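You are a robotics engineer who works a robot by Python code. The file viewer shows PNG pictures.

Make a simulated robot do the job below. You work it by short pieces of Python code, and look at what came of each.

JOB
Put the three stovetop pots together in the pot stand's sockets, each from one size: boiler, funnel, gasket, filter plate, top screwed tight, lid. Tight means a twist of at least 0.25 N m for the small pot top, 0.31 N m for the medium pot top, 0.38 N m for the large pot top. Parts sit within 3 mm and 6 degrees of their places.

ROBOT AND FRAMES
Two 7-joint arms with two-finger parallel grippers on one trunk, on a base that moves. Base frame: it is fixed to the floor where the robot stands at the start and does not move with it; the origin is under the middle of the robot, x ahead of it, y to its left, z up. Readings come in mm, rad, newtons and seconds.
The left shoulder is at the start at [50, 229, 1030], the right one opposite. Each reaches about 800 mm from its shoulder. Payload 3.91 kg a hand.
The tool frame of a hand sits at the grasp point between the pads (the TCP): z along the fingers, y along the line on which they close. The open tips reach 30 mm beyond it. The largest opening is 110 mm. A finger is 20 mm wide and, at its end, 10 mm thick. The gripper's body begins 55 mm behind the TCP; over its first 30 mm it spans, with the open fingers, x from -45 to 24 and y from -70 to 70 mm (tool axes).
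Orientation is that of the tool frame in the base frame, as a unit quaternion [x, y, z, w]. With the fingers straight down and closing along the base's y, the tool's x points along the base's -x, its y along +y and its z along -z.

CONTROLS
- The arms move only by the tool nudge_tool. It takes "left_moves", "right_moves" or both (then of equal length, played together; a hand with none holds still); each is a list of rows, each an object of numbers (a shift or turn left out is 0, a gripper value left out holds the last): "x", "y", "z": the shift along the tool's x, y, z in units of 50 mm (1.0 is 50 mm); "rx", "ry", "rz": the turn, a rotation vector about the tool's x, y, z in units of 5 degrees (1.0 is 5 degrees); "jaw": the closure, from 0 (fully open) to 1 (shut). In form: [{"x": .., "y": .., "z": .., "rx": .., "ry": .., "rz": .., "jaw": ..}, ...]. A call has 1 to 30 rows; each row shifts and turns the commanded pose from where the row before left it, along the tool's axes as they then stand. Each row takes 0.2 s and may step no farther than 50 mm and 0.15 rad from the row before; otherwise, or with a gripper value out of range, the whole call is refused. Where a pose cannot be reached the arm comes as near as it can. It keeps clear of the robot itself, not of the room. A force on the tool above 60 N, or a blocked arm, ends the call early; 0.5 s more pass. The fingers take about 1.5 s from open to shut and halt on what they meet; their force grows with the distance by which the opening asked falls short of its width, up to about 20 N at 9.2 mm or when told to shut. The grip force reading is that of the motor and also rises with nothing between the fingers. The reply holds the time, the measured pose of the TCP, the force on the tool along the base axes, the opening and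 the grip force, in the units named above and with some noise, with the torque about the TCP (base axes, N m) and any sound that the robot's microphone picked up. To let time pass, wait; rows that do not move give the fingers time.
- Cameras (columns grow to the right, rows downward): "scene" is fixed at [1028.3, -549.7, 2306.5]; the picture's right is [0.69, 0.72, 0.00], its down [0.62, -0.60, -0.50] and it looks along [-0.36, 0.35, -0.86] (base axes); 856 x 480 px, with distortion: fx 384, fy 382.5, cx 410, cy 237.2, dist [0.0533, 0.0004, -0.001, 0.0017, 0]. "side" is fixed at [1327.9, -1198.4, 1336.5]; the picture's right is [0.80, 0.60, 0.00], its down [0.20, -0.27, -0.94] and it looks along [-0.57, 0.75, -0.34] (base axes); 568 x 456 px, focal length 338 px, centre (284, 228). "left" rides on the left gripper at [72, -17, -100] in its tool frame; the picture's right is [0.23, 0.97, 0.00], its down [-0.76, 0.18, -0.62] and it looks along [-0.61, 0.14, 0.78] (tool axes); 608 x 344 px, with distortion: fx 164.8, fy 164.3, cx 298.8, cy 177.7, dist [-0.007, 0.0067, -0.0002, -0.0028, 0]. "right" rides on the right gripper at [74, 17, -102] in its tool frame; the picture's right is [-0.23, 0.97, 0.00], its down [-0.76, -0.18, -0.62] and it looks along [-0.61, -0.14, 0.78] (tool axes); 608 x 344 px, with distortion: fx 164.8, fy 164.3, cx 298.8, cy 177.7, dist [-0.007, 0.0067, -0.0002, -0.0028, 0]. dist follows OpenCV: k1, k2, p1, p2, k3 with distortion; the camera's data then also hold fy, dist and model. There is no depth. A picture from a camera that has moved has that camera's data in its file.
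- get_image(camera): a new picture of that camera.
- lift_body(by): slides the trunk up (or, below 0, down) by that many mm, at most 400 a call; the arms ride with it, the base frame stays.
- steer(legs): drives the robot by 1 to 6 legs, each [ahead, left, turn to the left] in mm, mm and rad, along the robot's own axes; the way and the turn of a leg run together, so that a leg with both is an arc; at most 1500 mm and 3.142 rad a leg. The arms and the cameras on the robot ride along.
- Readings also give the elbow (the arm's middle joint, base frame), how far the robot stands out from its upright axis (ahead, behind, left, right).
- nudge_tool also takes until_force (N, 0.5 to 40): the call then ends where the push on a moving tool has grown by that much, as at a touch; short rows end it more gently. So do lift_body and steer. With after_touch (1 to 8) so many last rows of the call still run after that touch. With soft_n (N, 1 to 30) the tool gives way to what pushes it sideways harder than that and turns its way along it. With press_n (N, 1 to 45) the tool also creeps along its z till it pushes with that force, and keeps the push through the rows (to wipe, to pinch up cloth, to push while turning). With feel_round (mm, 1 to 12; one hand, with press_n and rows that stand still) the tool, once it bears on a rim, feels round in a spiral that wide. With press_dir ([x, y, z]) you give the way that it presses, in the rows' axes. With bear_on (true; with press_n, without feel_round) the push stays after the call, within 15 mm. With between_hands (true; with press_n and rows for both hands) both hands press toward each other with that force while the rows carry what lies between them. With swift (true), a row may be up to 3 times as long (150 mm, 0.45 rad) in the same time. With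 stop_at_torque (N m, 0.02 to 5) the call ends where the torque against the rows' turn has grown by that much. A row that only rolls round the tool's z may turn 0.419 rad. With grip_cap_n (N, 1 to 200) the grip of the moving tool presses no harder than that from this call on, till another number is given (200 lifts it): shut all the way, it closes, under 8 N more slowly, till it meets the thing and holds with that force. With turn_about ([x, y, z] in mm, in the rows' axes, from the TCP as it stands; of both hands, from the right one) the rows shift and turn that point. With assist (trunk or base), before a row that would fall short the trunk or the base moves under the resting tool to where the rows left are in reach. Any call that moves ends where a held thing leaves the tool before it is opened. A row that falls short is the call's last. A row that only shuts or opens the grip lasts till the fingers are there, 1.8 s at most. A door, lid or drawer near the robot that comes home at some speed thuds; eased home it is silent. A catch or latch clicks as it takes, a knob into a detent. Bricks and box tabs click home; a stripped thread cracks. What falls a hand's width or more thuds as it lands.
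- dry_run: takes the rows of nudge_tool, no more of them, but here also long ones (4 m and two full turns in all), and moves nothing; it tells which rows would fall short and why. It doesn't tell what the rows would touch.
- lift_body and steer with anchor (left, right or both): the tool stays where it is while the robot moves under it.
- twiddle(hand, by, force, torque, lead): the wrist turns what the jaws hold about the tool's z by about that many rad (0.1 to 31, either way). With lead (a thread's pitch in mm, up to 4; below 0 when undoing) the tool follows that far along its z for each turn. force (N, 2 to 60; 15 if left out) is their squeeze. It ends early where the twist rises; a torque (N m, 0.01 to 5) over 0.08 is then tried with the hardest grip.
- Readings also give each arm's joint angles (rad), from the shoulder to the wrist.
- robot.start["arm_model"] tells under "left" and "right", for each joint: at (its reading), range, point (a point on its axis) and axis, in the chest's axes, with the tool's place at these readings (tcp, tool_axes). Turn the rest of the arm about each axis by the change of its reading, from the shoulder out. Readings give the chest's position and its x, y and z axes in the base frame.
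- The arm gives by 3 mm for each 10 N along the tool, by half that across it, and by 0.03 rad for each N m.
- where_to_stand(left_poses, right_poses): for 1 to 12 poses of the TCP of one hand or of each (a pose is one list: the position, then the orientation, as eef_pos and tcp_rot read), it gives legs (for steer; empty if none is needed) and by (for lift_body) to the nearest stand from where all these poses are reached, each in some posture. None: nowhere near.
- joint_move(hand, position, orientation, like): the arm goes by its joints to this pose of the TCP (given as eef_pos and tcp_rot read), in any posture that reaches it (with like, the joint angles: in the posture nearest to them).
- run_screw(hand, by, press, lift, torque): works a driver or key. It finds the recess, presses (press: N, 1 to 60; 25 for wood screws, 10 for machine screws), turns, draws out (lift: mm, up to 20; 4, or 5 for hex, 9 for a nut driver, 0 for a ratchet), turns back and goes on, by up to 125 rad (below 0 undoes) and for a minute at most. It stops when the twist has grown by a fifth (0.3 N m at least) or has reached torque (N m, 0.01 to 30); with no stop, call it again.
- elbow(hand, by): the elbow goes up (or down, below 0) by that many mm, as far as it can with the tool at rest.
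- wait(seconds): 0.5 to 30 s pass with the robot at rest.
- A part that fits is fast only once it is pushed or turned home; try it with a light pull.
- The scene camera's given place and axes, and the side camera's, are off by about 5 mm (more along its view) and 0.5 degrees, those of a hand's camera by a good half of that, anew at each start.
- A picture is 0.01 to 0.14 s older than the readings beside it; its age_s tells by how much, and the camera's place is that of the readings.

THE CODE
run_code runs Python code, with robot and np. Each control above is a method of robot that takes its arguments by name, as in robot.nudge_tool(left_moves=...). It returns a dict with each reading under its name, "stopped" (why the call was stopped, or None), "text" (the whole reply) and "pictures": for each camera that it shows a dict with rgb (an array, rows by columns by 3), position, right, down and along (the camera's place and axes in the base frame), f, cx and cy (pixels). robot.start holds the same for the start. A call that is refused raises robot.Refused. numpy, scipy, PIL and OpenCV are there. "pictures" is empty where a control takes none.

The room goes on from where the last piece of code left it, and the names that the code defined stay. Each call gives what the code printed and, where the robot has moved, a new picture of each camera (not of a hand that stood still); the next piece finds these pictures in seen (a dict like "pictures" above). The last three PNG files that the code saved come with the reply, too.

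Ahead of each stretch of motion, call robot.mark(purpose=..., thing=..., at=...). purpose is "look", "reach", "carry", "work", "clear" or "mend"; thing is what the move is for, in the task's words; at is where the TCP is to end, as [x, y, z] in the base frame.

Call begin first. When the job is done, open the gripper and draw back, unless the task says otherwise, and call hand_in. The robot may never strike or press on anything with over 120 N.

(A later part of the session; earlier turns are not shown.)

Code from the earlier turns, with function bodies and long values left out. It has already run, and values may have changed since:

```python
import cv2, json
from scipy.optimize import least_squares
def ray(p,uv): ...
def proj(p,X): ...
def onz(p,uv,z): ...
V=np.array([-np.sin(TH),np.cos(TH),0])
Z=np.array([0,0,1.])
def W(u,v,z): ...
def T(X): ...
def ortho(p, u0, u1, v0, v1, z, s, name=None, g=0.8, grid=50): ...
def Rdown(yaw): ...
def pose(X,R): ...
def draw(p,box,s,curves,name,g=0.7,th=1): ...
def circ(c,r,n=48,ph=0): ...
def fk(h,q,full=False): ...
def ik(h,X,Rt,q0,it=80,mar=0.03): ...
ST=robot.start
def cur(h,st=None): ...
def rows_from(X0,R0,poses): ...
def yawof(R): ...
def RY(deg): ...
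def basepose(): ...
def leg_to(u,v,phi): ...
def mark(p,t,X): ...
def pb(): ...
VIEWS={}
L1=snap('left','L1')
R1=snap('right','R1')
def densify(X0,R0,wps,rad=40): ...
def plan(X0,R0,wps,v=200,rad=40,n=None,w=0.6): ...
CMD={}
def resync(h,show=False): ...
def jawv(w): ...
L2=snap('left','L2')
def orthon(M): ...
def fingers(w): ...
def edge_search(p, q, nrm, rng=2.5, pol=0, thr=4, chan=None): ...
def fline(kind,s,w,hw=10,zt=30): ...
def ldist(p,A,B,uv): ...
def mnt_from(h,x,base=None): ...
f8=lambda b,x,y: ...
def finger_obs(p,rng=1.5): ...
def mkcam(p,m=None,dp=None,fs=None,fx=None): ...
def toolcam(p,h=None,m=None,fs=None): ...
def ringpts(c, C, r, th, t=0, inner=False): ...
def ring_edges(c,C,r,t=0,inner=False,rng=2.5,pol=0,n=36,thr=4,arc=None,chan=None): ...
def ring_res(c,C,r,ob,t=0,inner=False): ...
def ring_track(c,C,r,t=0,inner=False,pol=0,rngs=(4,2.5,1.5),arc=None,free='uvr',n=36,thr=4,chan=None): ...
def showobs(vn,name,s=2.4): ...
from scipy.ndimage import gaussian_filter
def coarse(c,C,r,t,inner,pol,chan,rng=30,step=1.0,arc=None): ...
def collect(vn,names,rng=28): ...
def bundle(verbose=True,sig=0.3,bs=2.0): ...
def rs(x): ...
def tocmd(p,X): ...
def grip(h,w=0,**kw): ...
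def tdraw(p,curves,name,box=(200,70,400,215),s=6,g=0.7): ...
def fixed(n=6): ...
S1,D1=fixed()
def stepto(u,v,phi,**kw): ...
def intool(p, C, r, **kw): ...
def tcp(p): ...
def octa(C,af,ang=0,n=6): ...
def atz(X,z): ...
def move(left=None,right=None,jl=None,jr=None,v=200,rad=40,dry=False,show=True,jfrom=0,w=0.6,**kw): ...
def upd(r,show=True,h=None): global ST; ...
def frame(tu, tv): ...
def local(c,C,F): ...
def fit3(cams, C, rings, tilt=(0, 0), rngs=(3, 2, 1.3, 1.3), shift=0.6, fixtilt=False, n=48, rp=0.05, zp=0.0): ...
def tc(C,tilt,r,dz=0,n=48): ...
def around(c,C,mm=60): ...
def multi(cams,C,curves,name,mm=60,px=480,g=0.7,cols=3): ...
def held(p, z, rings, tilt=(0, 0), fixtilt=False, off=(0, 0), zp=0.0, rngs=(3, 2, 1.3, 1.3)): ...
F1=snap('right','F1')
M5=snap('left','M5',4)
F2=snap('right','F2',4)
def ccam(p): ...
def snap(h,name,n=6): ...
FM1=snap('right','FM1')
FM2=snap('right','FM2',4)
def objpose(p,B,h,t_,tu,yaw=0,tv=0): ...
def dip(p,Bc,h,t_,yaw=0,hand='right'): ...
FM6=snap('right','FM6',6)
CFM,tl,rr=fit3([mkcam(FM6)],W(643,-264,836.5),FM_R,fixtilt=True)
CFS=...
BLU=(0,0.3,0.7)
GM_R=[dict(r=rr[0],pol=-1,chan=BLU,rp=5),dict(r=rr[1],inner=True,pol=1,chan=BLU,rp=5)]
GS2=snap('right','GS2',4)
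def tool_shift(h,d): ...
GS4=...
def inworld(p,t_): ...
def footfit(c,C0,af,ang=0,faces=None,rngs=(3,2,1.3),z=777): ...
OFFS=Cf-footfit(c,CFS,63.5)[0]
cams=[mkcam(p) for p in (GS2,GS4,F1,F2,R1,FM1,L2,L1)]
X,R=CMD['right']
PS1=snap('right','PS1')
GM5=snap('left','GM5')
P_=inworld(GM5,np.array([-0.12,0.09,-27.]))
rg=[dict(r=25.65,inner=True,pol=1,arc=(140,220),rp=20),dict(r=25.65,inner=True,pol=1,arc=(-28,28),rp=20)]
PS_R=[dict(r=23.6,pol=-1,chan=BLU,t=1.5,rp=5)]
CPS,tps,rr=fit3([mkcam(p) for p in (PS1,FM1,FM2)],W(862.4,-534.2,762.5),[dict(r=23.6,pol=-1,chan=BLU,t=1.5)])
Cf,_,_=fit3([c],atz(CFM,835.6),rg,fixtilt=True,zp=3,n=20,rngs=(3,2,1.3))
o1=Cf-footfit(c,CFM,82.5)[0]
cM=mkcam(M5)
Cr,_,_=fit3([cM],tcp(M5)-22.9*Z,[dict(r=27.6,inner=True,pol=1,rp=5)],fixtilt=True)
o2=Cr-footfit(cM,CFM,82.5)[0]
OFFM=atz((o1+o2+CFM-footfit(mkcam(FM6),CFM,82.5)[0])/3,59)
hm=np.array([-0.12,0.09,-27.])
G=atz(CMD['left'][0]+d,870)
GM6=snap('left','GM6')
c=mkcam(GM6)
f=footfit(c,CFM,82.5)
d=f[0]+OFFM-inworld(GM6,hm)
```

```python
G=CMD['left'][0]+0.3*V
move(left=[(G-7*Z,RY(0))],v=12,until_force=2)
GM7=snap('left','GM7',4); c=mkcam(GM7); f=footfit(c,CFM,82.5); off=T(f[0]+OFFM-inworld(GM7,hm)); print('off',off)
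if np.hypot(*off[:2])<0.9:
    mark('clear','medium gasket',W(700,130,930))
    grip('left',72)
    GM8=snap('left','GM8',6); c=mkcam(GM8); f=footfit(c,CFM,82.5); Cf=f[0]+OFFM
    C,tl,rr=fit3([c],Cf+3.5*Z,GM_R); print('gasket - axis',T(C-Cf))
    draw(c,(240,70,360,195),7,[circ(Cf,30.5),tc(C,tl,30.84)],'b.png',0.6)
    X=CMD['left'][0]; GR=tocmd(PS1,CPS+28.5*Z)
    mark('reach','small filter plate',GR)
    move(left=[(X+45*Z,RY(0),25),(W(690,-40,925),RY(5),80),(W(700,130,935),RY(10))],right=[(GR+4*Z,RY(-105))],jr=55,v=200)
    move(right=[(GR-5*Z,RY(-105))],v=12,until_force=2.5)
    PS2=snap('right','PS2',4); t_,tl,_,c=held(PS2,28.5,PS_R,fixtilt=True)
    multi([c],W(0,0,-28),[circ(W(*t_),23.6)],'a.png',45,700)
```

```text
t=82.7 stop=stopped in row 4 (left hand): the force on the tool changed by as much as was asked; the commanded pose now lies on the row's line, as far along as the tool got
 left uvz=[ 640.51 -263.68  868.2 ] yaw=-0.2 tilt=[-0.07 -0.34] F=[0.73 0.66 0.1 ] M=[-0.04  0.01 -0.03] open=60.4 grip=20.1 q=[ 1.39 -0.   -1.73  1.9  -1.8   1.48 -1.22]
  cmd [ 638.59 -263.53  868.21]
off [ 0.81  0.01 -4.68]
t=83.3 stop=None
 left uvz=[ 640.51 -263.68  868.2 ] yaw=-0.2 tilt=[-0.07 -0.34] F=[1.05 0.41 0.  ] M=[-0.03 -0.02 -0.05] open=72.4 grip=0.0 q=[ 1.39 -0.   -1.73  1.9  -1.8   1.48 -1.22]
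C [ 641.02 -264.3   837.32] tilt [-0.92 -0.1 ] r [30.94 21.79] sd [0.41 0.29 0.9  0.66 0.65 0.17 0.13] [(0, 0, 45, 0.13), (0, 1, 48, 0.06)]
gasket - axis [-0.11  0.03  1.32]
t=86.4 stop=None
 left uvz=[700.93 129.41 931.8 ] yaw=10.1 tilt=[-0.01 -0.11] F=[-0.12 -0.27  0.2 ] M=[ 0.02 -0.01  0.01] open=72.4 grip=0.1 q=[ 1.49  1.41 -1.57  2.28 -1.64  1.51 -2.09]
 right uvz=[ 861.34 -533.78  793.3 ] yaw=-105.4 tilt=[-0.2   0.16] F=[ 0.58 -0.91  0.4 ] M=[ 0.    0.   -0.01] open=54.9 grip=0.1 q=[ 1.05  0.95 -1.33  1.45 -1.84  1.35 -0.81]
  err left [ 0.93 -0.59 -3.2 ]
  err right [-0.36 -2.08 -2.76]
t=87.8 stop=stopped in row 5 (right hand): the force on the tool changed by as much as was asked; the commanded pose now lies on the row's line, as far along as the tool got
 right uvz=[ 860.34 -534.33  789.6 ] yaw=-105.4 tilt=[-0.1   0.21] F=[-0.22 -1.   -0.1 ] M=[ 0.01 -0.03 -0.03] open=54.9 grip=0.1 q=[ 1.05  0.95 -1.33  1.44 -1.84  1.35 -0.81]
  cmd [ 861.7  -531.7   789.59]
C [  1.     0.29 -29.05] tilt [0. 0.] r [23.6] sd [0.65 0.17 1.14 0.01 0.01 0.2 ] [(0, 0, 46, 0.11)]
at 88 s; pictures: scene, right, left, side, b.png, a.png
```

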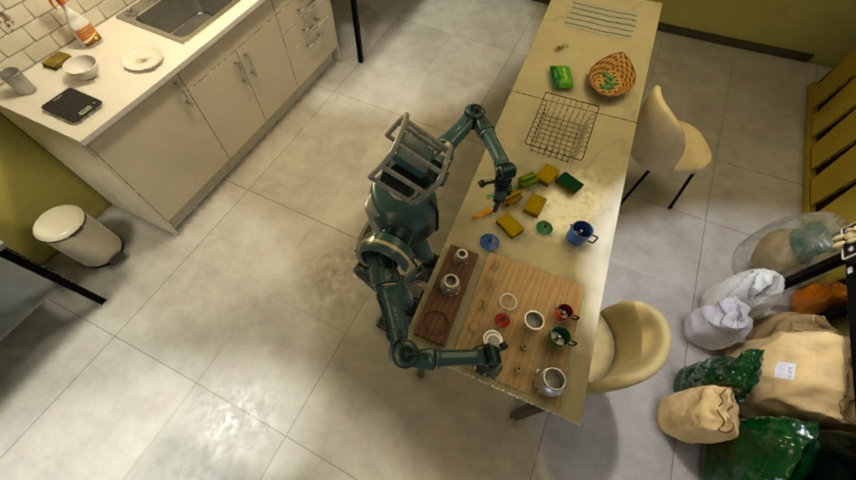

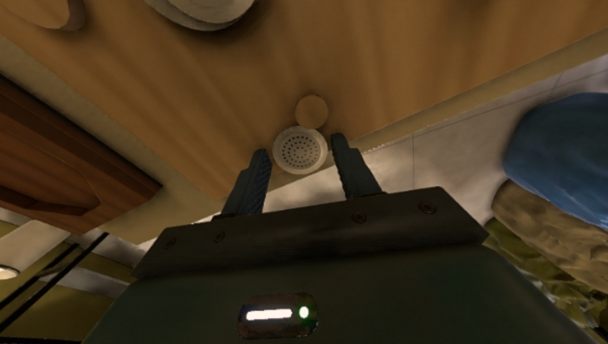

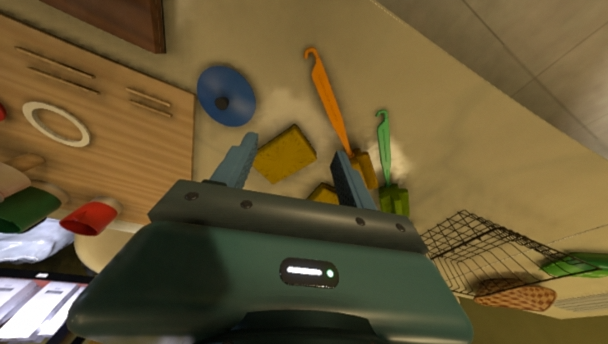

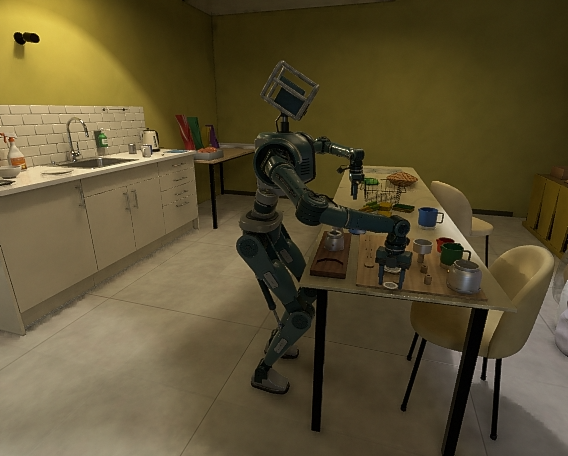

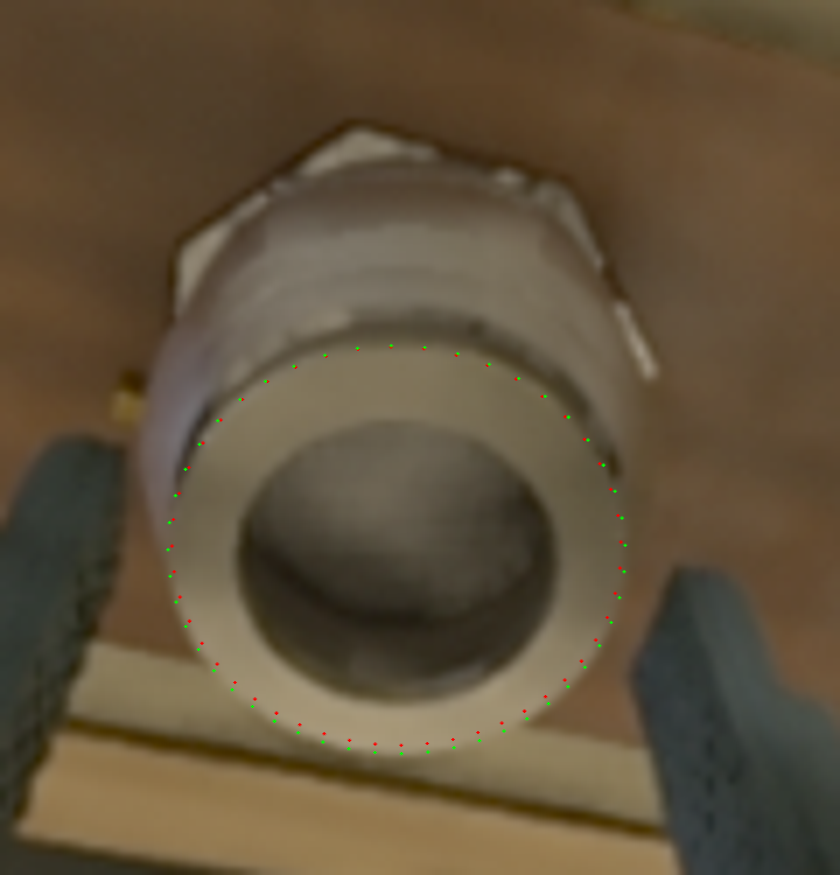

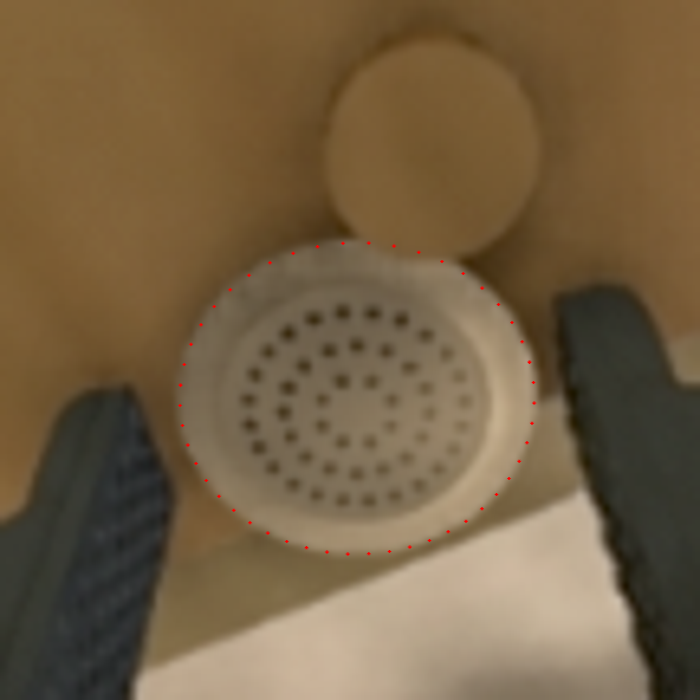

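```python
z0=cur('right')[0][2]
r=upd(robot.nudge_tool(right_moves=[{'z':0}]*5+[{'jaw':1.0}],press_n=2),True,'right')
X=CMD['right'][0].copy(); X[2]+=cur('right')[0][2]-z0; CMD['right']=(X,CMD['right'][1])
PS3=snap('right','PS3',4); t_,tl,_,c=held(PS3,27.5,PS_R)
multi([c],W(0,0,-28),[tc(W(*t_),tl,23.6)],'a.png',45,700)
```

```text
t=89.8 stop=None
 right uvz=[ 860.69 -534.26  789.5 ] yaw=-105.3 tilt=[0. 0.] F=[-0.77 -0.76  2.7 ] M=[0.01 0.04 0.  ] open=45.7 grip=20.6 q=[ 1.04  0.95 -1.33  1.44 -1.85  1.34 -0.81]
C [  0.91  -0.23 -28.1 ] tilt [1.46 0.32] r [23.6] sd [0.7  0.18 1.29 0.99 0.94 0.2 ] [(0, 0, 46, 0.08)]
at 90 s; pictures: scene, right, side, a.png
```

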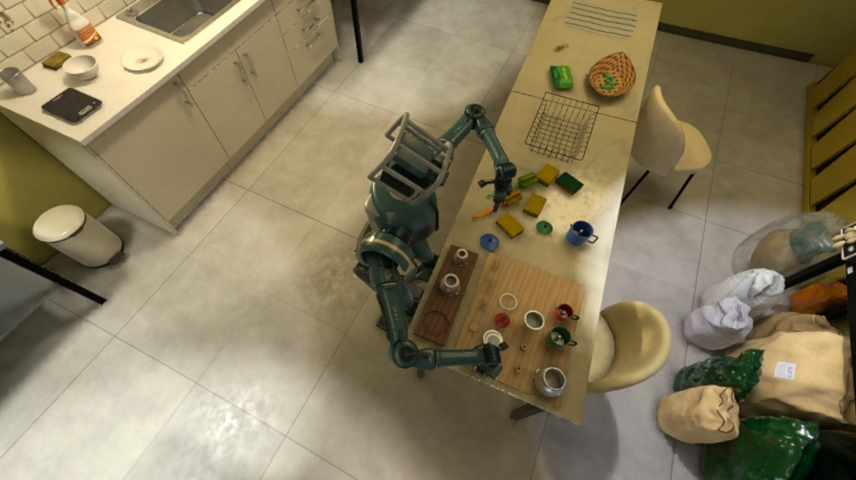

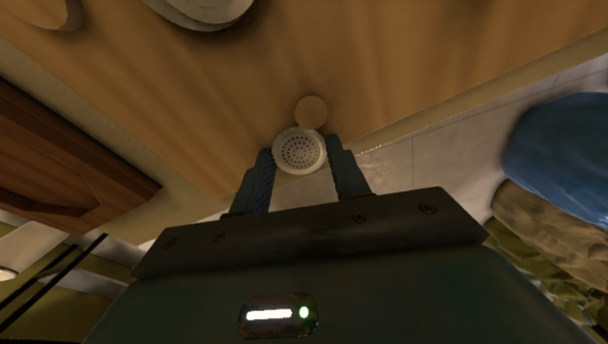

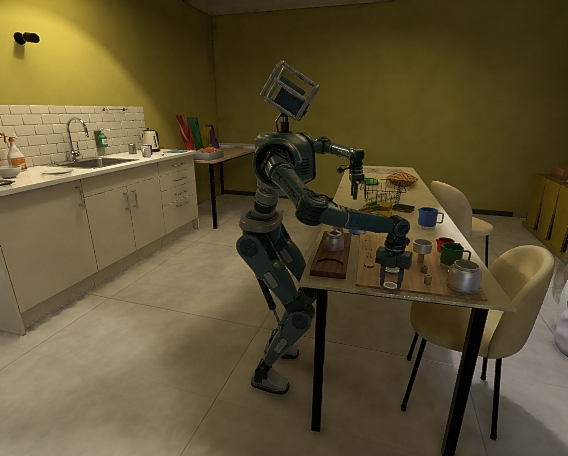

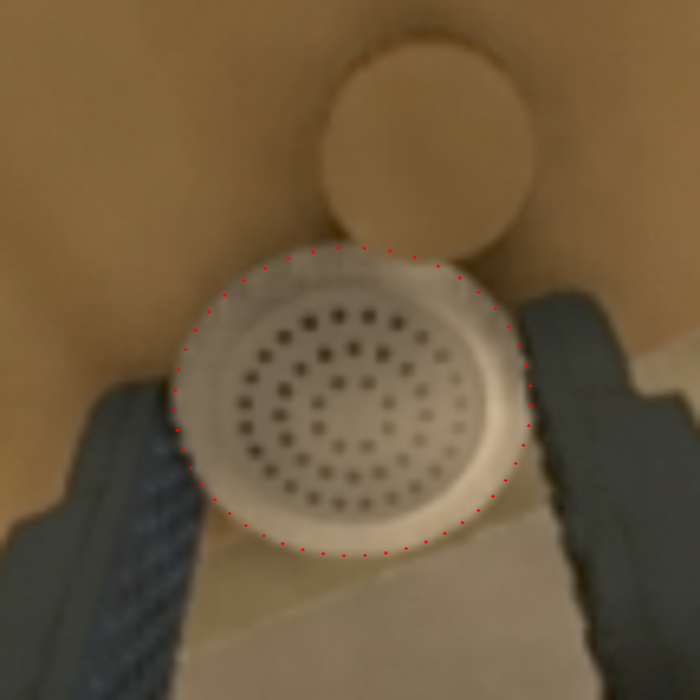

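```python
X,R=CMD['right']; G=W(638.5,-118.3,876)
mark('carry','small filter plate',W(642,-121,859))
move(right=[(X+W(-2,-3,14),R,6),(X+W(-10,5,75),R,50),(W(735,-250,895),RY(-35),100),(G+10*Z,RY(0),10),(G,RY(0))],v=190,w=0.7)
PS4=snap('right','PS4'); t_,tl,_,ct=held(PS4,28,PS_R,off=(0.8,0))
c=mkcam(PS4); f=footfit(c,CFS,63.5); Cf=f[0]+OFFS; P_=inworld(PS4,t_); print(f[1:],T(Cf-P_))
draw(c,(250,80,350,190),9,[circ(Cf+4*Z,23.7),circ(Cf+4*Z,14.65),circ(Cf-14.5*Z,24.3),tc(P_,tl,23.6)],'b.png',0.6);
```

```text
t=93.7 stop=None
 right uvz=[ 640.41 -120.03  878.7 ] yaw=-0.4 tilt=[-0.65  0.26] F=[ 0.7   0.35 -0.1 ] M=[-0.01  0.   -0.01] open=45.7 grip=20.0 q=[ 1.22  0.06 -1.57  1.96 -1.89  1.68 -1.25]
  err right [ 1.91 -1.73  2.7 ]
C [  1.35  -0.15 -29.74] tilt [-1.75  0.83] r [23.6] sd [0.75 0.22 1.42 1.28 1.22 0.2 ] [(0, 0, 40, 0.11)]
(np.float64(0.28352672392733685), 26, 0.22272074740687078) [  0.57  -0.81 -25.43]
at 94 s; pictures: scene, right, side, b.png
```

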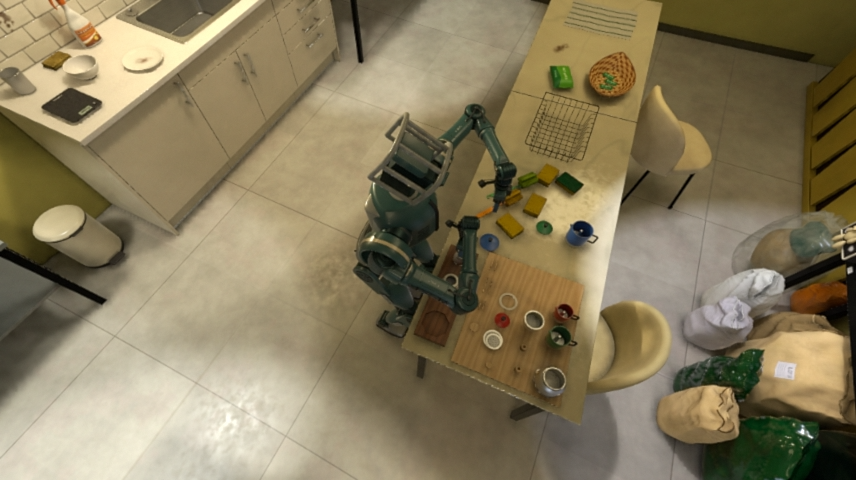

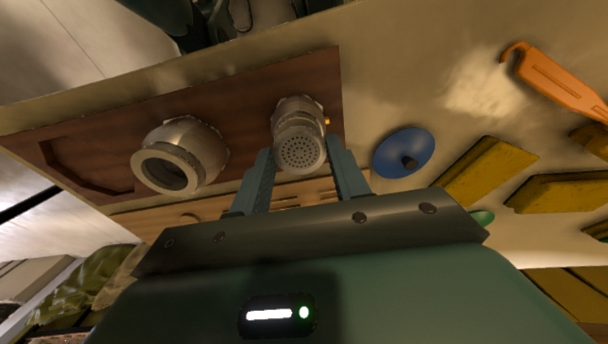

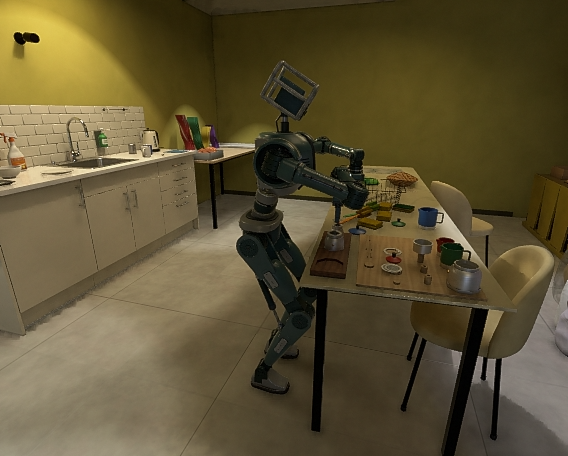

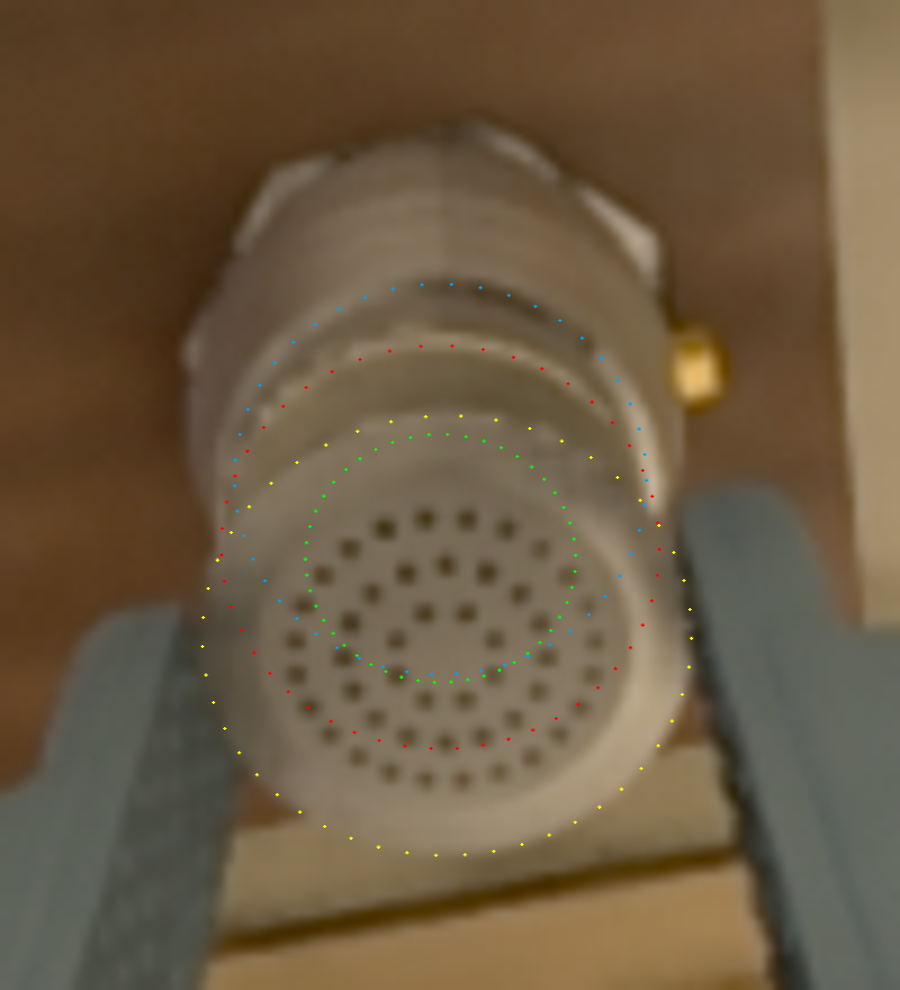

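```python
def axis_off(p,pot,hm):
    f=footfit(mkcam(p),pot['C'],pot['af']); return f[0]+pot['off']-inworld(p,hm),f
POT={'S':dict(C=CFS,af=63.5,off=OFFS),'M':dict(C=CFM,af=82.5,off=OFFM)}
def settle(h,p,pot,hm,zlow,tag):
    d,f=axis_off(p,pot,hm); print('off',T(d),f[1:]); R=CMD[h][1]
    G=atz(CMD[h][0]+d,zlow-(tcp(p)[2]-CMD[h][0][2]))
    move(**{h:[(G+5*Z,R,3),(G,R)]},v=35,show=False)
    q=snap(h,tag+'a',5); d,f=axis_off(q,pot,hm); print('off',T(d),f[1:])
    G=CMD[h][0]+atz(d,0)*0.8
    move(**{h:[(G-1.5*Z,R,0.5),(G-9*Z,R)]},v=10,until_force=2)
    q=snap(h,tag+'b',5); d,f=axis_off(q,pot,hm); print('off',T(d),f[1:]); return T(d)
t_,_,_,ct=held(PS4,28.1,PS_R,off=(0.8,0),fixtilt=True,zp=10); hp=t_
d=settle('right',PS4,POT['S'],hp,863.5,'PS5')
if np.hypot(*d[:2])<0.8:
    mark('clear','small filter plate',CMD['right'][0]+25*Z)
    grip('right',58)
    PS6=snap('right','PS6',6); c=mkcam(PS6); f=footfit(c,CFS,63.5); Cf=f[0]+OFFS
    C,tl,rr=fit3([c],Cf+6*Z,PS_R,fixtilt=True,zp=1); print('plate - axis',T(C-Cf))
    draw(c,(250,80,350,190),9,[circ(Cf,23.5),circ(Cf-14.5*Z,24.3),tc(C,tl,23.6)],'b.png',0.6);
```

```text
C [  0.52  -0.06 -28.1 ] tilt [-0.  0.] r [23.56] sd [0.14 0.14 0.1  0.01 0.01 0.09] [(0, 0, 40, 0.18)]
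off [  1.38  -0.9  -27.07] (np.float64(0.28352672392733685), 26, 0.22272074740687078)
off [ 0.14 -0.54 -9.47] (np.float64(-0.17298288435908313), 24, 0.09658269558065526)
t=96.3 stop=stopped in row 5 (right hand): the force on the tool changed by as much as was asked; the commanded pose now lies on the row's line, as far along as the tool got
 right uvz=[ 642.89 -119.58  857.8 ] yaw=-0.5 tilt=[-0.65  0.26] F=[ 0.81 -0.14  0.  ] M=[ 0.    0.01 -0.02] open=45.7 grip=19.5 q=[ 1.2   0.07 -1.61  1.93 -1.93  1.64 -1.27]
  cmd [ 639.99 -119.63  857.74]
off [-1.23 -0.72 -6.07] (np.float64(0.18012189910711), 24, 0.12758323345480163)
at 96 s; pictures: scene, right, side
```

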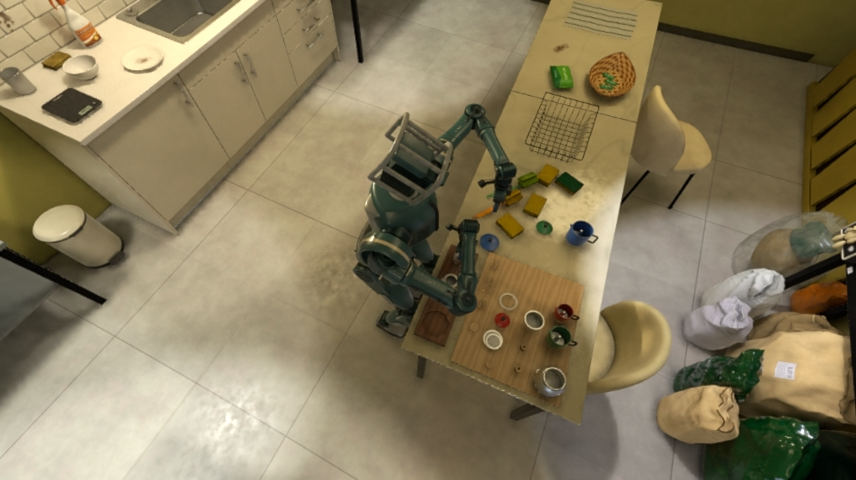

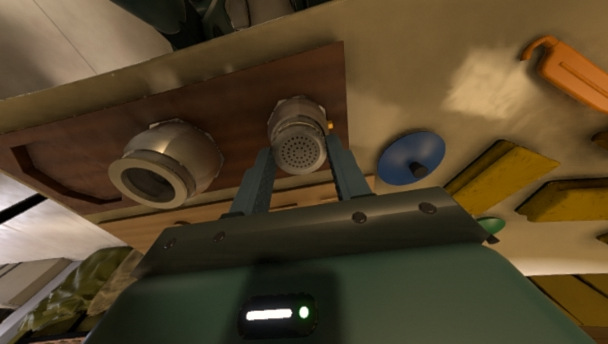

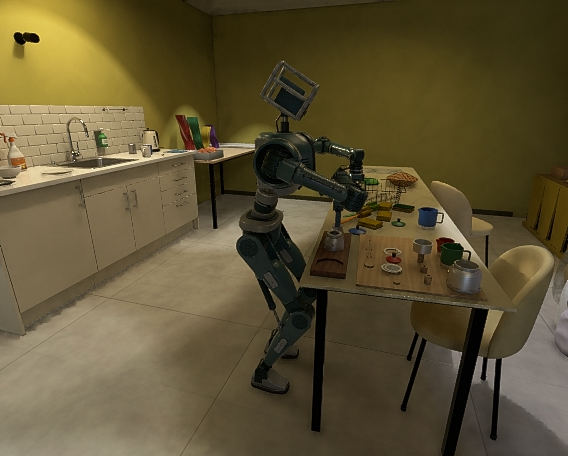

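```python
def trim(h,pot,hm,d,tag,lift=1.2):
    X,R=CMD[h]; move(**{h:[(X+lift*Z,R,0.3),(X+W(d[0],d[1],lift),R)]},v=10,show=False)
    q=snap(h,tag,5); d,f=axis_off(q,pot,hm); print('off',T(d),f[1:],T(cur(h)[0]),T(ST[h+'_ft_force'])); return T(d)
d=trim('right',POT['S'],hp,d,'PS5c')
def letgo(h,w,pot,rings,dz,tag,r,thing):
    mark('clear',thing,CMD[h][0]+25*Z); grip(h,w)
    q=snap(h,tag,6); c=mkcam(q); f=footfit(c,pot['C'],pot['af']); Cf=f[0]+pot['off']
    C,tl,rr=fit3([c],Cf+dz*Z,rings,fixtilt=True,zp=1); print('part - axis',T(C-Cf))
    multi([c],Cf-12*Z,[circ(Cf,r),circ(Cf-14.5*Z,r+0.8),tc(C,tl,rr[0])],'b.png',r*1.9,800,0.6)
if np.hypot(*d[:2])<0.7: letgo('right',58,POT['S'],PS_R,5.5,'PS6',23.5,'small filter plate')
```

```text
off [-0.05  0.1  -7.07] (np.float64(0.12211148102030656), 24, 0.10124652797052129) [ 642.17 -121.99  858.1 ] [ 0.12  0.27 -0.2 ]
t=97.6 stop=None
 right uvz=[ 642.17 -121.99  858.1 ] yaw=-0.4 tilt=[-0.36 -0.04] F=[ 0.1  -0.26 -0.7 ] M=[-0.04 -0.01  0.01] open=57.5 grip=0.0 q=[ 1.2   0.06 -1.61  1.93 -1.93  1.65 -1.26]
C [ 640.55 -121.23  830.44] tilt [-0.  0.] r [23.63] sd [0.42 0.15 0.75 0.01 0.01 0.14] [(0, 0, 45, 0.16)]
part - axis [-1.76 -0.04  5.64]
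at 98 s; pictures: scene, right, side, b.png
```

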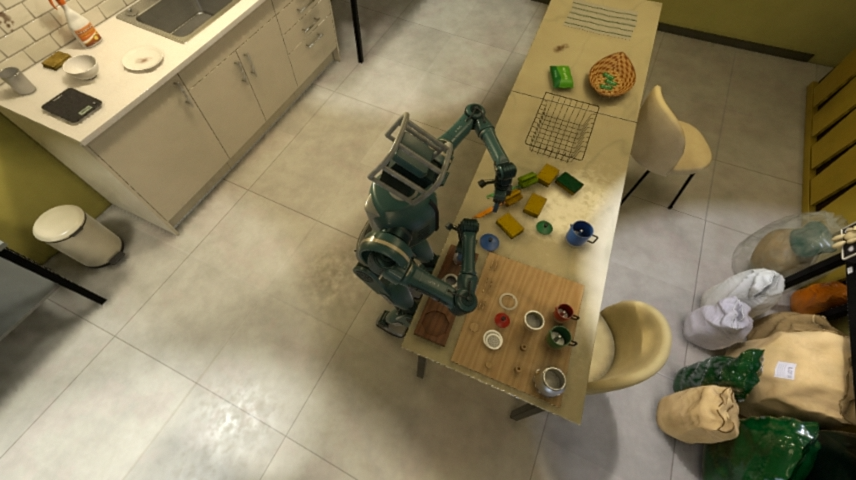

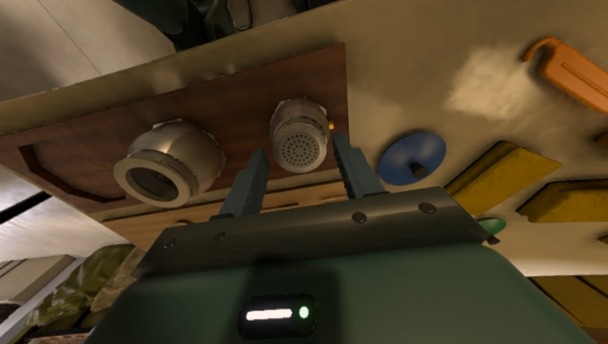

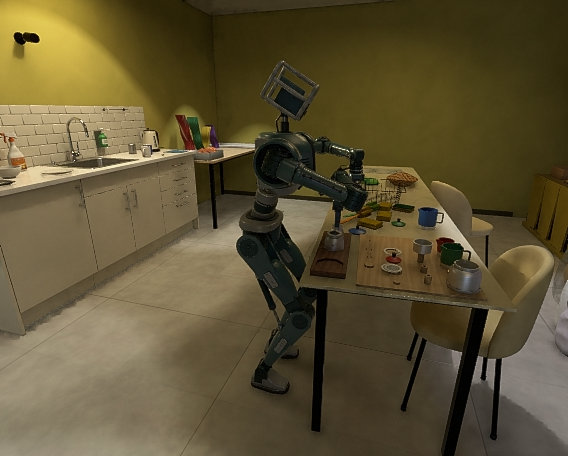

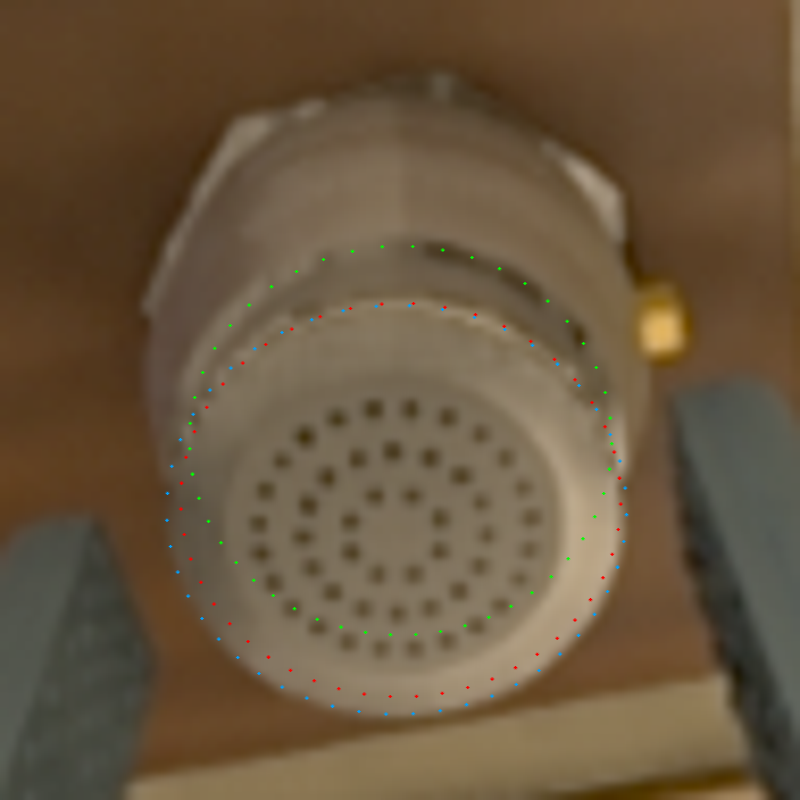

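```python
from scipy.ndimage import maximum_filter
def holes(c,C,rmax,thr=3):
    g=c['rgb'].astype(float).mean(2); q=proj(c,circ(C,rmax,24)); x0,y0=np.maximum(q.min(0).astype(int)-2,0); x1,y1=q.max(0).astype(int)+3
    s=6; a_=cv2.resize(g[y0:y1,x0:x1],None,fx=s,fy=s,interpolation=cv2.INTER_CUBIC); d=gaussian_filter(a_,1.6*s)-gaussian_filter(a_,0.5*s)
    yy,xx=np.nonzero((d==maximum_filter(d,2*s+1))&(d>thr)); uv=np.c_[x0+(xx+0.5)/s,y0+(yy+0.5)/s]
    P_=onz(c,uv,C[2]); k=np.linalg.norm(P_-C,axis=1)<rmax; return uv[k],P_[k]
def holefit(c,C,rmax,radii=None):
    uv,P_=holes(c,C,rmax); P2=T(P_-C)[:,:2]; rr=np.linalg.norm(P2,axis=1)
    if radii is None: return np.sort(rr).round(1)
    radii=np.array(radii); x=np.array([0,0,1.])
    best=min(((np.minimum(np.abs(np.linalg.norm(P2-[a_,b_],axis=1)[:,None]-radii).min(1),0.8).sum(),a_,b_) for a_ in np.arange(-3,3.1,0.5) for b_ in np.arange(-3,3.1,0.5)))
    x[:2]=best[1:]
    f=lambda x:(lambda e:e[np.arange(len(e)),np.abs(e).argmin(1)])(np.linalg.norm(P2-x[:2],axis=1)[:,None]-radii*x[2])
    r=least_squares(f,x,loss='cauchy',f_scale=0.25); return C+W(r.x[0],r.x[1],0),r.x[2],len(P2),float(np.median(np.abs(r.fun)))
def tcam(p):
    q=dict(p); q.update(X=np.zeros(3),R=RY(0),dp=np.zeros(6)); return mkcam(q)
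print(holefit(tcam(PS3),W(0.6,-0.15,-28.1),17))
HR={'S':(4.9,9.75,14.6)}
for n_ in ('PS2','PS3','PS4','PS5a','PS5b','PS5c','PS6'):
    o=holefit(tcam(VIEWS[n_]),W(0.6,-0.15,-28.1),17,HR['S']); print(n_,T(o[0]),np.round(o[1:],3))
for n_ in ('GS8','PS5a','PS5b','PS5c','PS6'):
    p=VIEWS[n_]; f=footfit(mkcam(p),CFS,63.5); print(n_,T(f[0]+OFFS-tcp(p)))
```

```text
[ 5.   5.   5.   5.1  5.1  5.1  5.2  5.2  9.6  9.6  9.7  9.7  9.7  9.7  9.7  9.7  9.7  9.7  9.7  9.7  9.7  9.7  9.8  9.8 14.2 14.2 14.3 14.3 14.3 14.3 14.4
 14.4 14.4 14.4 14.4 14.4 14.4 14.4 14.4 14.4 14.4 14.4 14.4 14.4 14.5 14.5 14.5 14.6 16.8 16.8 16.8 16.8 16.9 16.9 17. ]
PS2 [  0.24   0.41 -28.1 ] [ 0.99 49.    0.05]
PS3 [  0.61  -0.15 -28.1 ] [ 0.99 55.    0.09]
PS4 [  0.56  -0.15 -28.1 ] [ 0.99 53.    0.07]
PS5a [  0.57  -0.15 -28.1 ] [ 0.99 54.    0.07]
PS5b [  0.56  -0.14 -28.1 ] [ 0.99 53.    0.07]
PS5c [  0.57  -0.14 -28.1 ] [ 0.99 53.    0.07]
PS6 [ -1.17   0.21 -28.1 ] [ 0.96 51.    0.06]
GS8 [  0.56  -0.28 -32.25]
PS5a [  0.39  -0.49 -37.58]
PS5b [ -0.98  -0.68 -34.18]
PS5c [  0.19   0.14 -35.18]
PS6 [  0.51   0.34 -34.95]
at 98 s; pictures: none, as the robot has not moved
```

```python
def holefit3(c,C,rmax,radii):
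    o=holefit(c,C,rmax,radii); k=1/o[1]; return c['position']+(o[0]-c['position'])*k,o[2],o[3]
HR['S']=np.array((5.08,9.7,14.4))
for n_ in ('PS2','PS3','PS4','PS5b','PS5c','PS6'):
    o=holefit3(tcam(VIEWS[n_]),W(0.6,-0.15,-28.1),15.8,HR['S']); print(n_,T(o[0]),np.round(o[1:],3))
```

```text
PS2 [  0.49   0.35 -28.54] [48.    0.06]
PS3 [  0.64  -0.18 -28.17] [48.    0.04]
PS4 [  0.62  -0.18 -28.22] [48.    0.03]
PS5b [  0.63  -0.17 -28.23] [48.    0.03]
PS5c [  0.65  -0.18 -28.26] [48.    0.04]
PS6 [  0.61  -0.2  -31.35] [45.    0.04]
at 98 s; pictures: none, as the robot has not moved
```

```python
X,R=CMD['right']; G=W(879,-412.5,824)
mark('reach','medium filter plate',G)
move(right=[(X+36*Z,R,22),(W(770,-260,885),RY(-20),100),(G+22*Z,RY(-44),20),(G,RY(-44))],jr=70,jfrom=2,v=200)
PM1=snap('right','PM1'); c=mkcam(PM1)
print(holefit(c,W(880,-415,774),24))
multi([c],W(877,-412,772),[circ(W(873.5,-408.7,771),37.6),circ(W(880,-415,774),30.5)],'a.png',52,900)
```

```text
t=100.6 stop=None
 right uvz=[ 879.25 -413.6   820.7 ] yaw=-44.2 tilt=[-0.19  0.13] F=[-0.3   0.57  0.3 ] M=[ 0.02 -0.03  0.  ] open=69.8 grip=0.1 q=[ 1.19  0.73 -1.43  1.48 -1.84  1.43 -1.61]
  err right [ 0.25 -1.1  -3.3 ]
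[ 4.8  5.   6.2  6.7  8.1  8.3  9.1  9.3 11.1 11.2 11.5 11.7 12.1 12.4 12.9 13.5 13.8 14.3 14.7 15.  15.2 15.5 15.7 15.8 17.5 17.6 17.7 17.9 17.9 18.4 18.4
 18.8 18.9 19.3 19.4 19.9 20.  20.5 20.7 21.  21.3 21.3 21.4 21.4 21.4 21.7 21.7 21.9 21.9 21.9 22.  22.2 22.2 22.3 22.3 22.4 22.8 22.8 23.1 23.3]
at 101 s; pictures: scene, right, side, a.png
```

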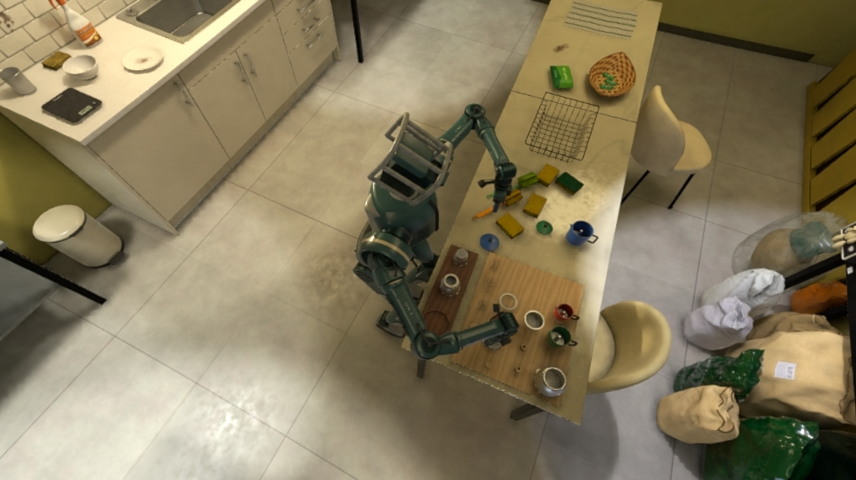

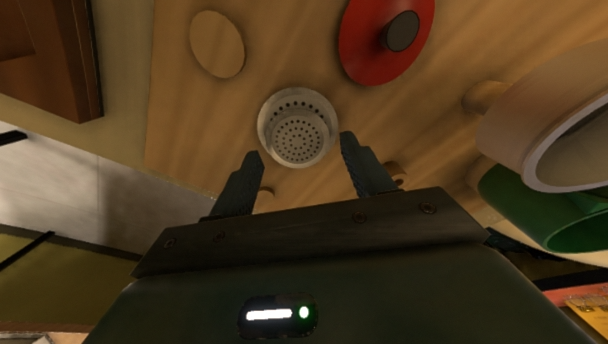

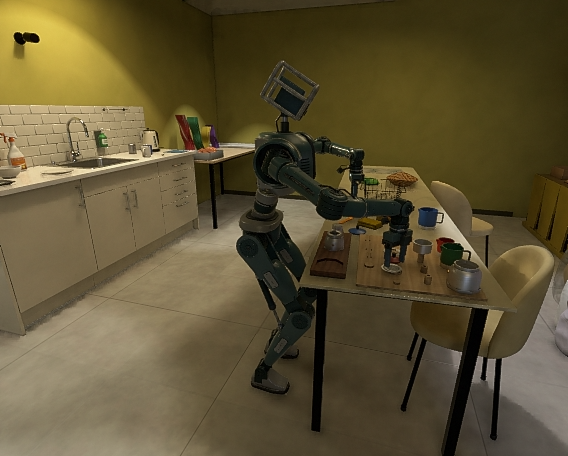

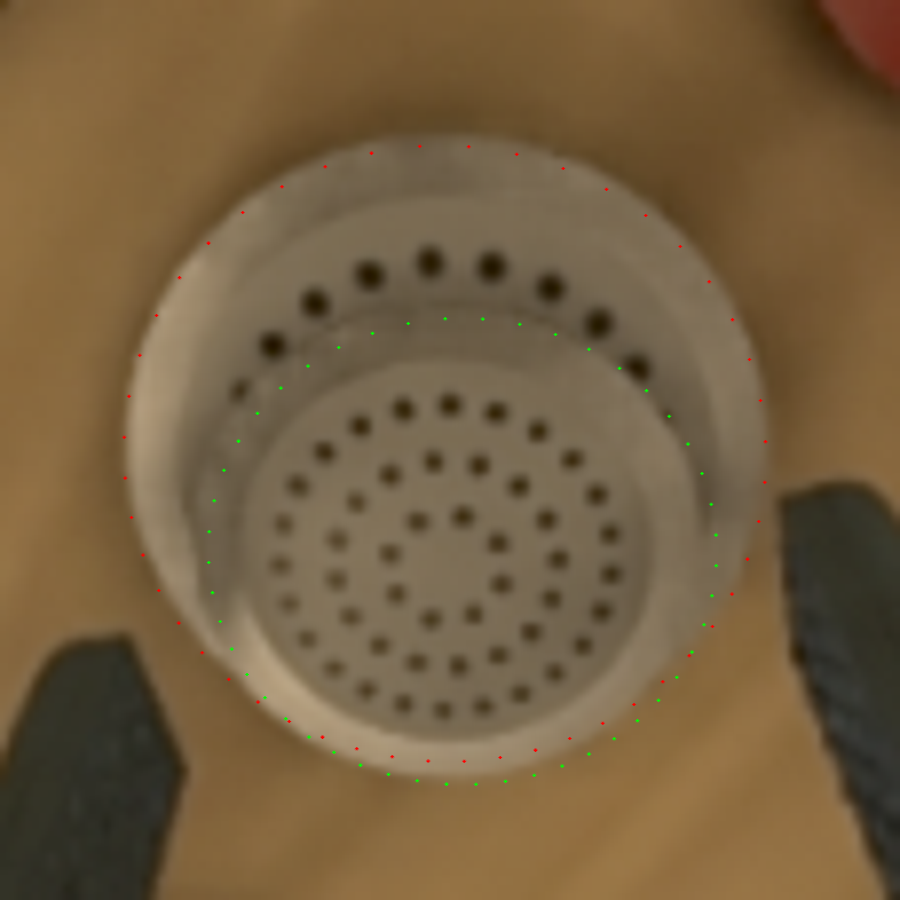

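```python
HR['M']=HR['S']*24.65/17.65; HR['L']=HR['S']*31.65/17.65
def holefitN(cams,C,radii,rmax,shift=0.6,fixscale=False):
    C=np.array(C,float); x=np.r_[C,0,0,1.,np.zeros(3*(len(cams)-1))]
    x[:3]=holefit(cams[0],C,rmax+2,radii)[0]
    for it in range(2):
        UV=[holes(c,x[:3],rmax)[0] for c in cams]
        def res(x):
            F=frame(x[3],x[4]); n_=F.apply(Z); out=[]
            for i,(c,uv) in enumerate(zip(cams,UV)):
                o=c['position']+(x[6+3*(i-1):6+3*i] if i else 0); v=ray(c,uv); P_=o+v*(((x[:3]-o)@n_)/(v@n_))[:,None]
                e=np.linalg.norm(P_-x[:3],axis=1)[:,None]-radii*x[5]; e=e[np.arange(len(e)),np.abs(e).argmin(1)]/0.12
                out.append(np.sign(e)*np.sqrt(2*np.log1p(e*e/2)))
            return np.r_[np.concatenate(out),x[6:]/shift,(x[5]-1)/(0.001 if fixscale else 0.03),x[3:5]/10]
        r=least_squares(res,x,x_scale='jac'); x=r.x
    sd=np.sqrt(np.diag(np.linalg.pinv(r.jac.T@r.jac)))
    print('holes C',T(x[:3]),'tilt',x[3:5],'scale %.4f'%x[5],'sd',sd[:6],[len(u) for u in UV],round(r.cost,1)); return x[:3],x[3:5],x[5]
CPM,tpm,s_=holefitN([mkcam(p) for p in (PM1,F2,GS2)],W(879,-416,773),HR['M'],22.3)
CPL,tpl,rr=fit3([mkcam(p) for p in (PM1,F2,GS2)],W(873,-408,771),[dict(r=37.6,pol=-1,chan=BLU,t=1.5,arc=(50,230))])
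multi([mkcam(p) for p in (PM1,F2,GS2,PS1)],W(877,-412,772),[tc(CPL,tpl,rr[0]),tc(CPM,tpm,30.6),tc(CPM,tpm,HR['M'][2]*s_)],'a.png',48,640,cols=2)
```

```text
holes C [ 877.9  -415.35  773.06] tilt [-0.02  0.22] scale 0.9957 sd [0.18 0.12 0.43 0.1  0.1  0.  ] [48, 48, 41] 34.8
C [ 873.28 -407.87  770.23] tilt [ 0.64 -0.01] r [37.46] sd [0.24 0.15 0.57 0.5  0.43 0.17] [(0, 0, 48, 0.08), (1, 0, 48, 0.06), (2, 0, 41, 0.09)]
at 101 s; pictures: a.png
```

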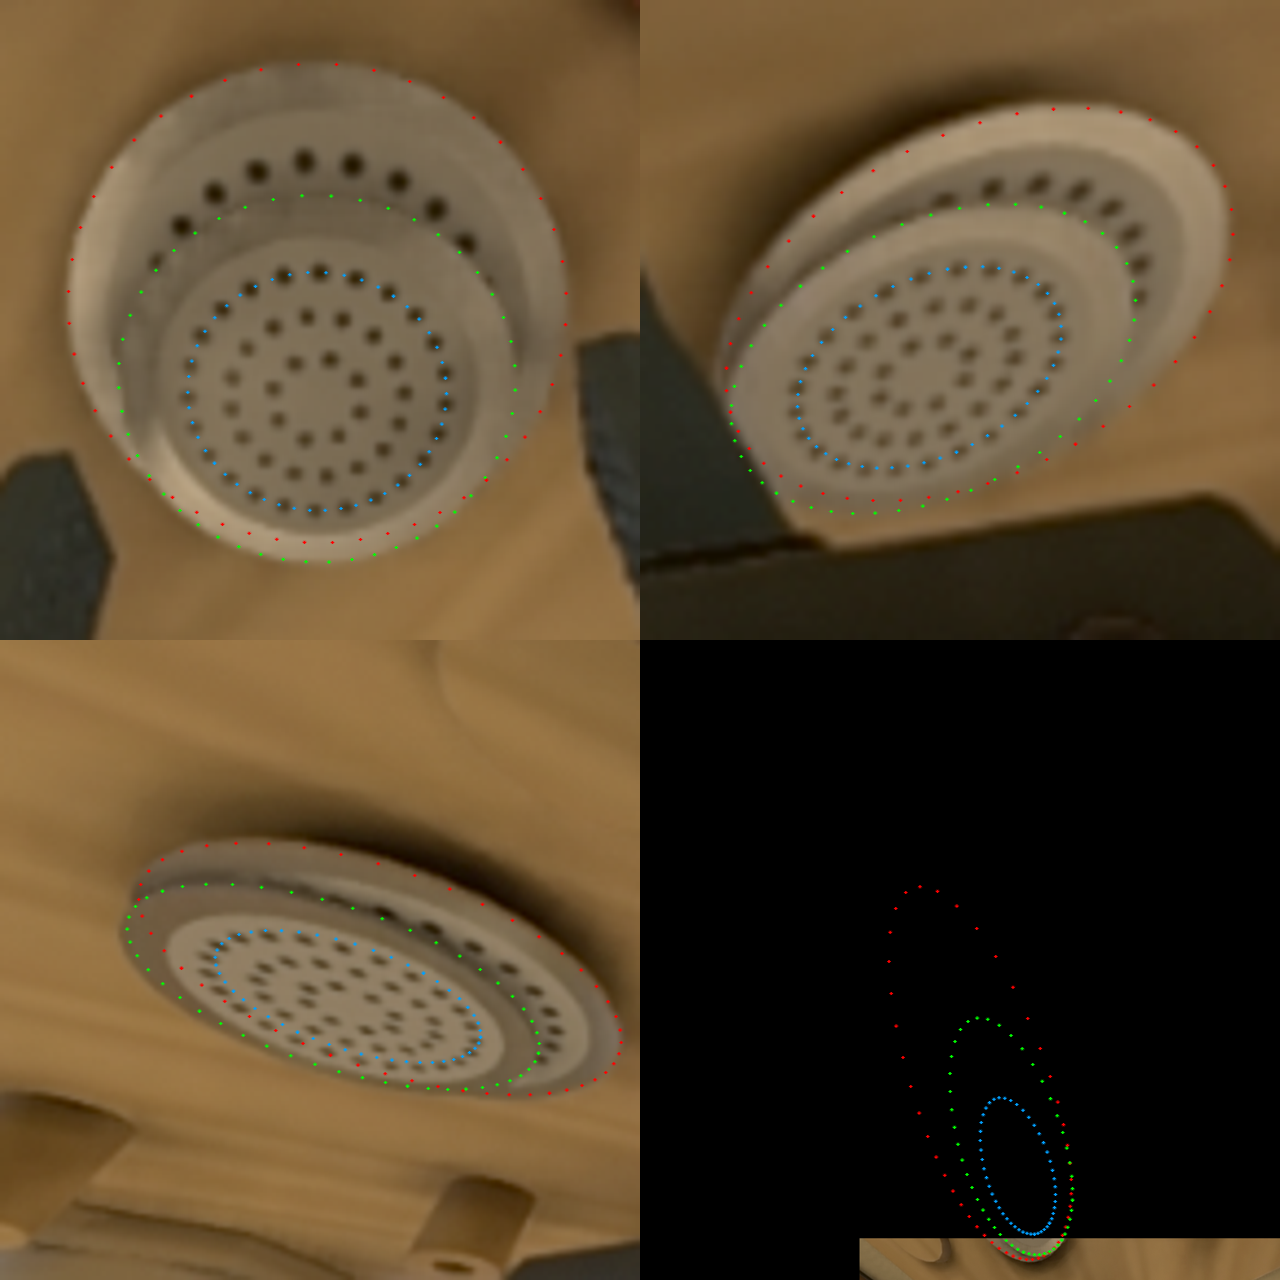

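```python
HR['M']=HR['M']*s_
G=tocmd(PM1,CPM+33*Z)
move(right=[(G+5*Z,RY(-58),3),(G,RY(-58))],jr=66.8,v=40,w=0.35)
PM2=snap('right','PM2',4); t_=T(holefit3(tcam(PM2),W(0,0,-33),22,HR['M'])[0]); print(t_)
G=tool_shift('right',[t_[0]*0.8,t_[1]*0.8,0])
move(right=[(G-1*Z,RY(-58),0.5),(G-9*Z,RY(-58))],v=10,until_force=2)
PM3=snap('right','PM3',4); t_=T(holefit3(tcam(PM3),W(0,0,-28),22,HR['M'])[0]); print(t_)
multi([tcam(PM3)],W(0,0,-28),[circ(W(*t_),30.6)],'a.png',50,800)
```

```text
t=102.1 stop=None
 right uvz=[ 876.64 -415.84  807.1 ] yaw=-58.3 tilt=[-0.25  0.06] F=[-1.12 -0.06 -0.4 ] M=[ 0.01 -0.    0.  ] open=66.6 grip=0.0 q=[ 1.16  0.72 -1.42  1.48 -1.87  1.42 -1.37]
  err right [-0.73 -2.31 -1.67]
[  1.18   0.07 -35.27]
t=104.0 stop=stopped in row 7 (right hand): the force on the tool changed by as much as was asked; the commanded pose now lies on the row's line, as far along as the tool got
 right uvz=[ 877.37 -416.16  802.5 ] yaw=-58.3 tilt=[-0.25  0.06] F=[-0.48 -0.34  0.2 ] M=[-0.02  0.03  0.  ] open=66.6 grip=0.0 q=[ 1.15  0.72 -1.43  1.46 -1.87  1.4  -1.38]
  cmd [ 877.92 -414.3   802.49]
[ -0.05   0.17 -28.62]
at 104 s; pictures: scene, right, side, a.png
```

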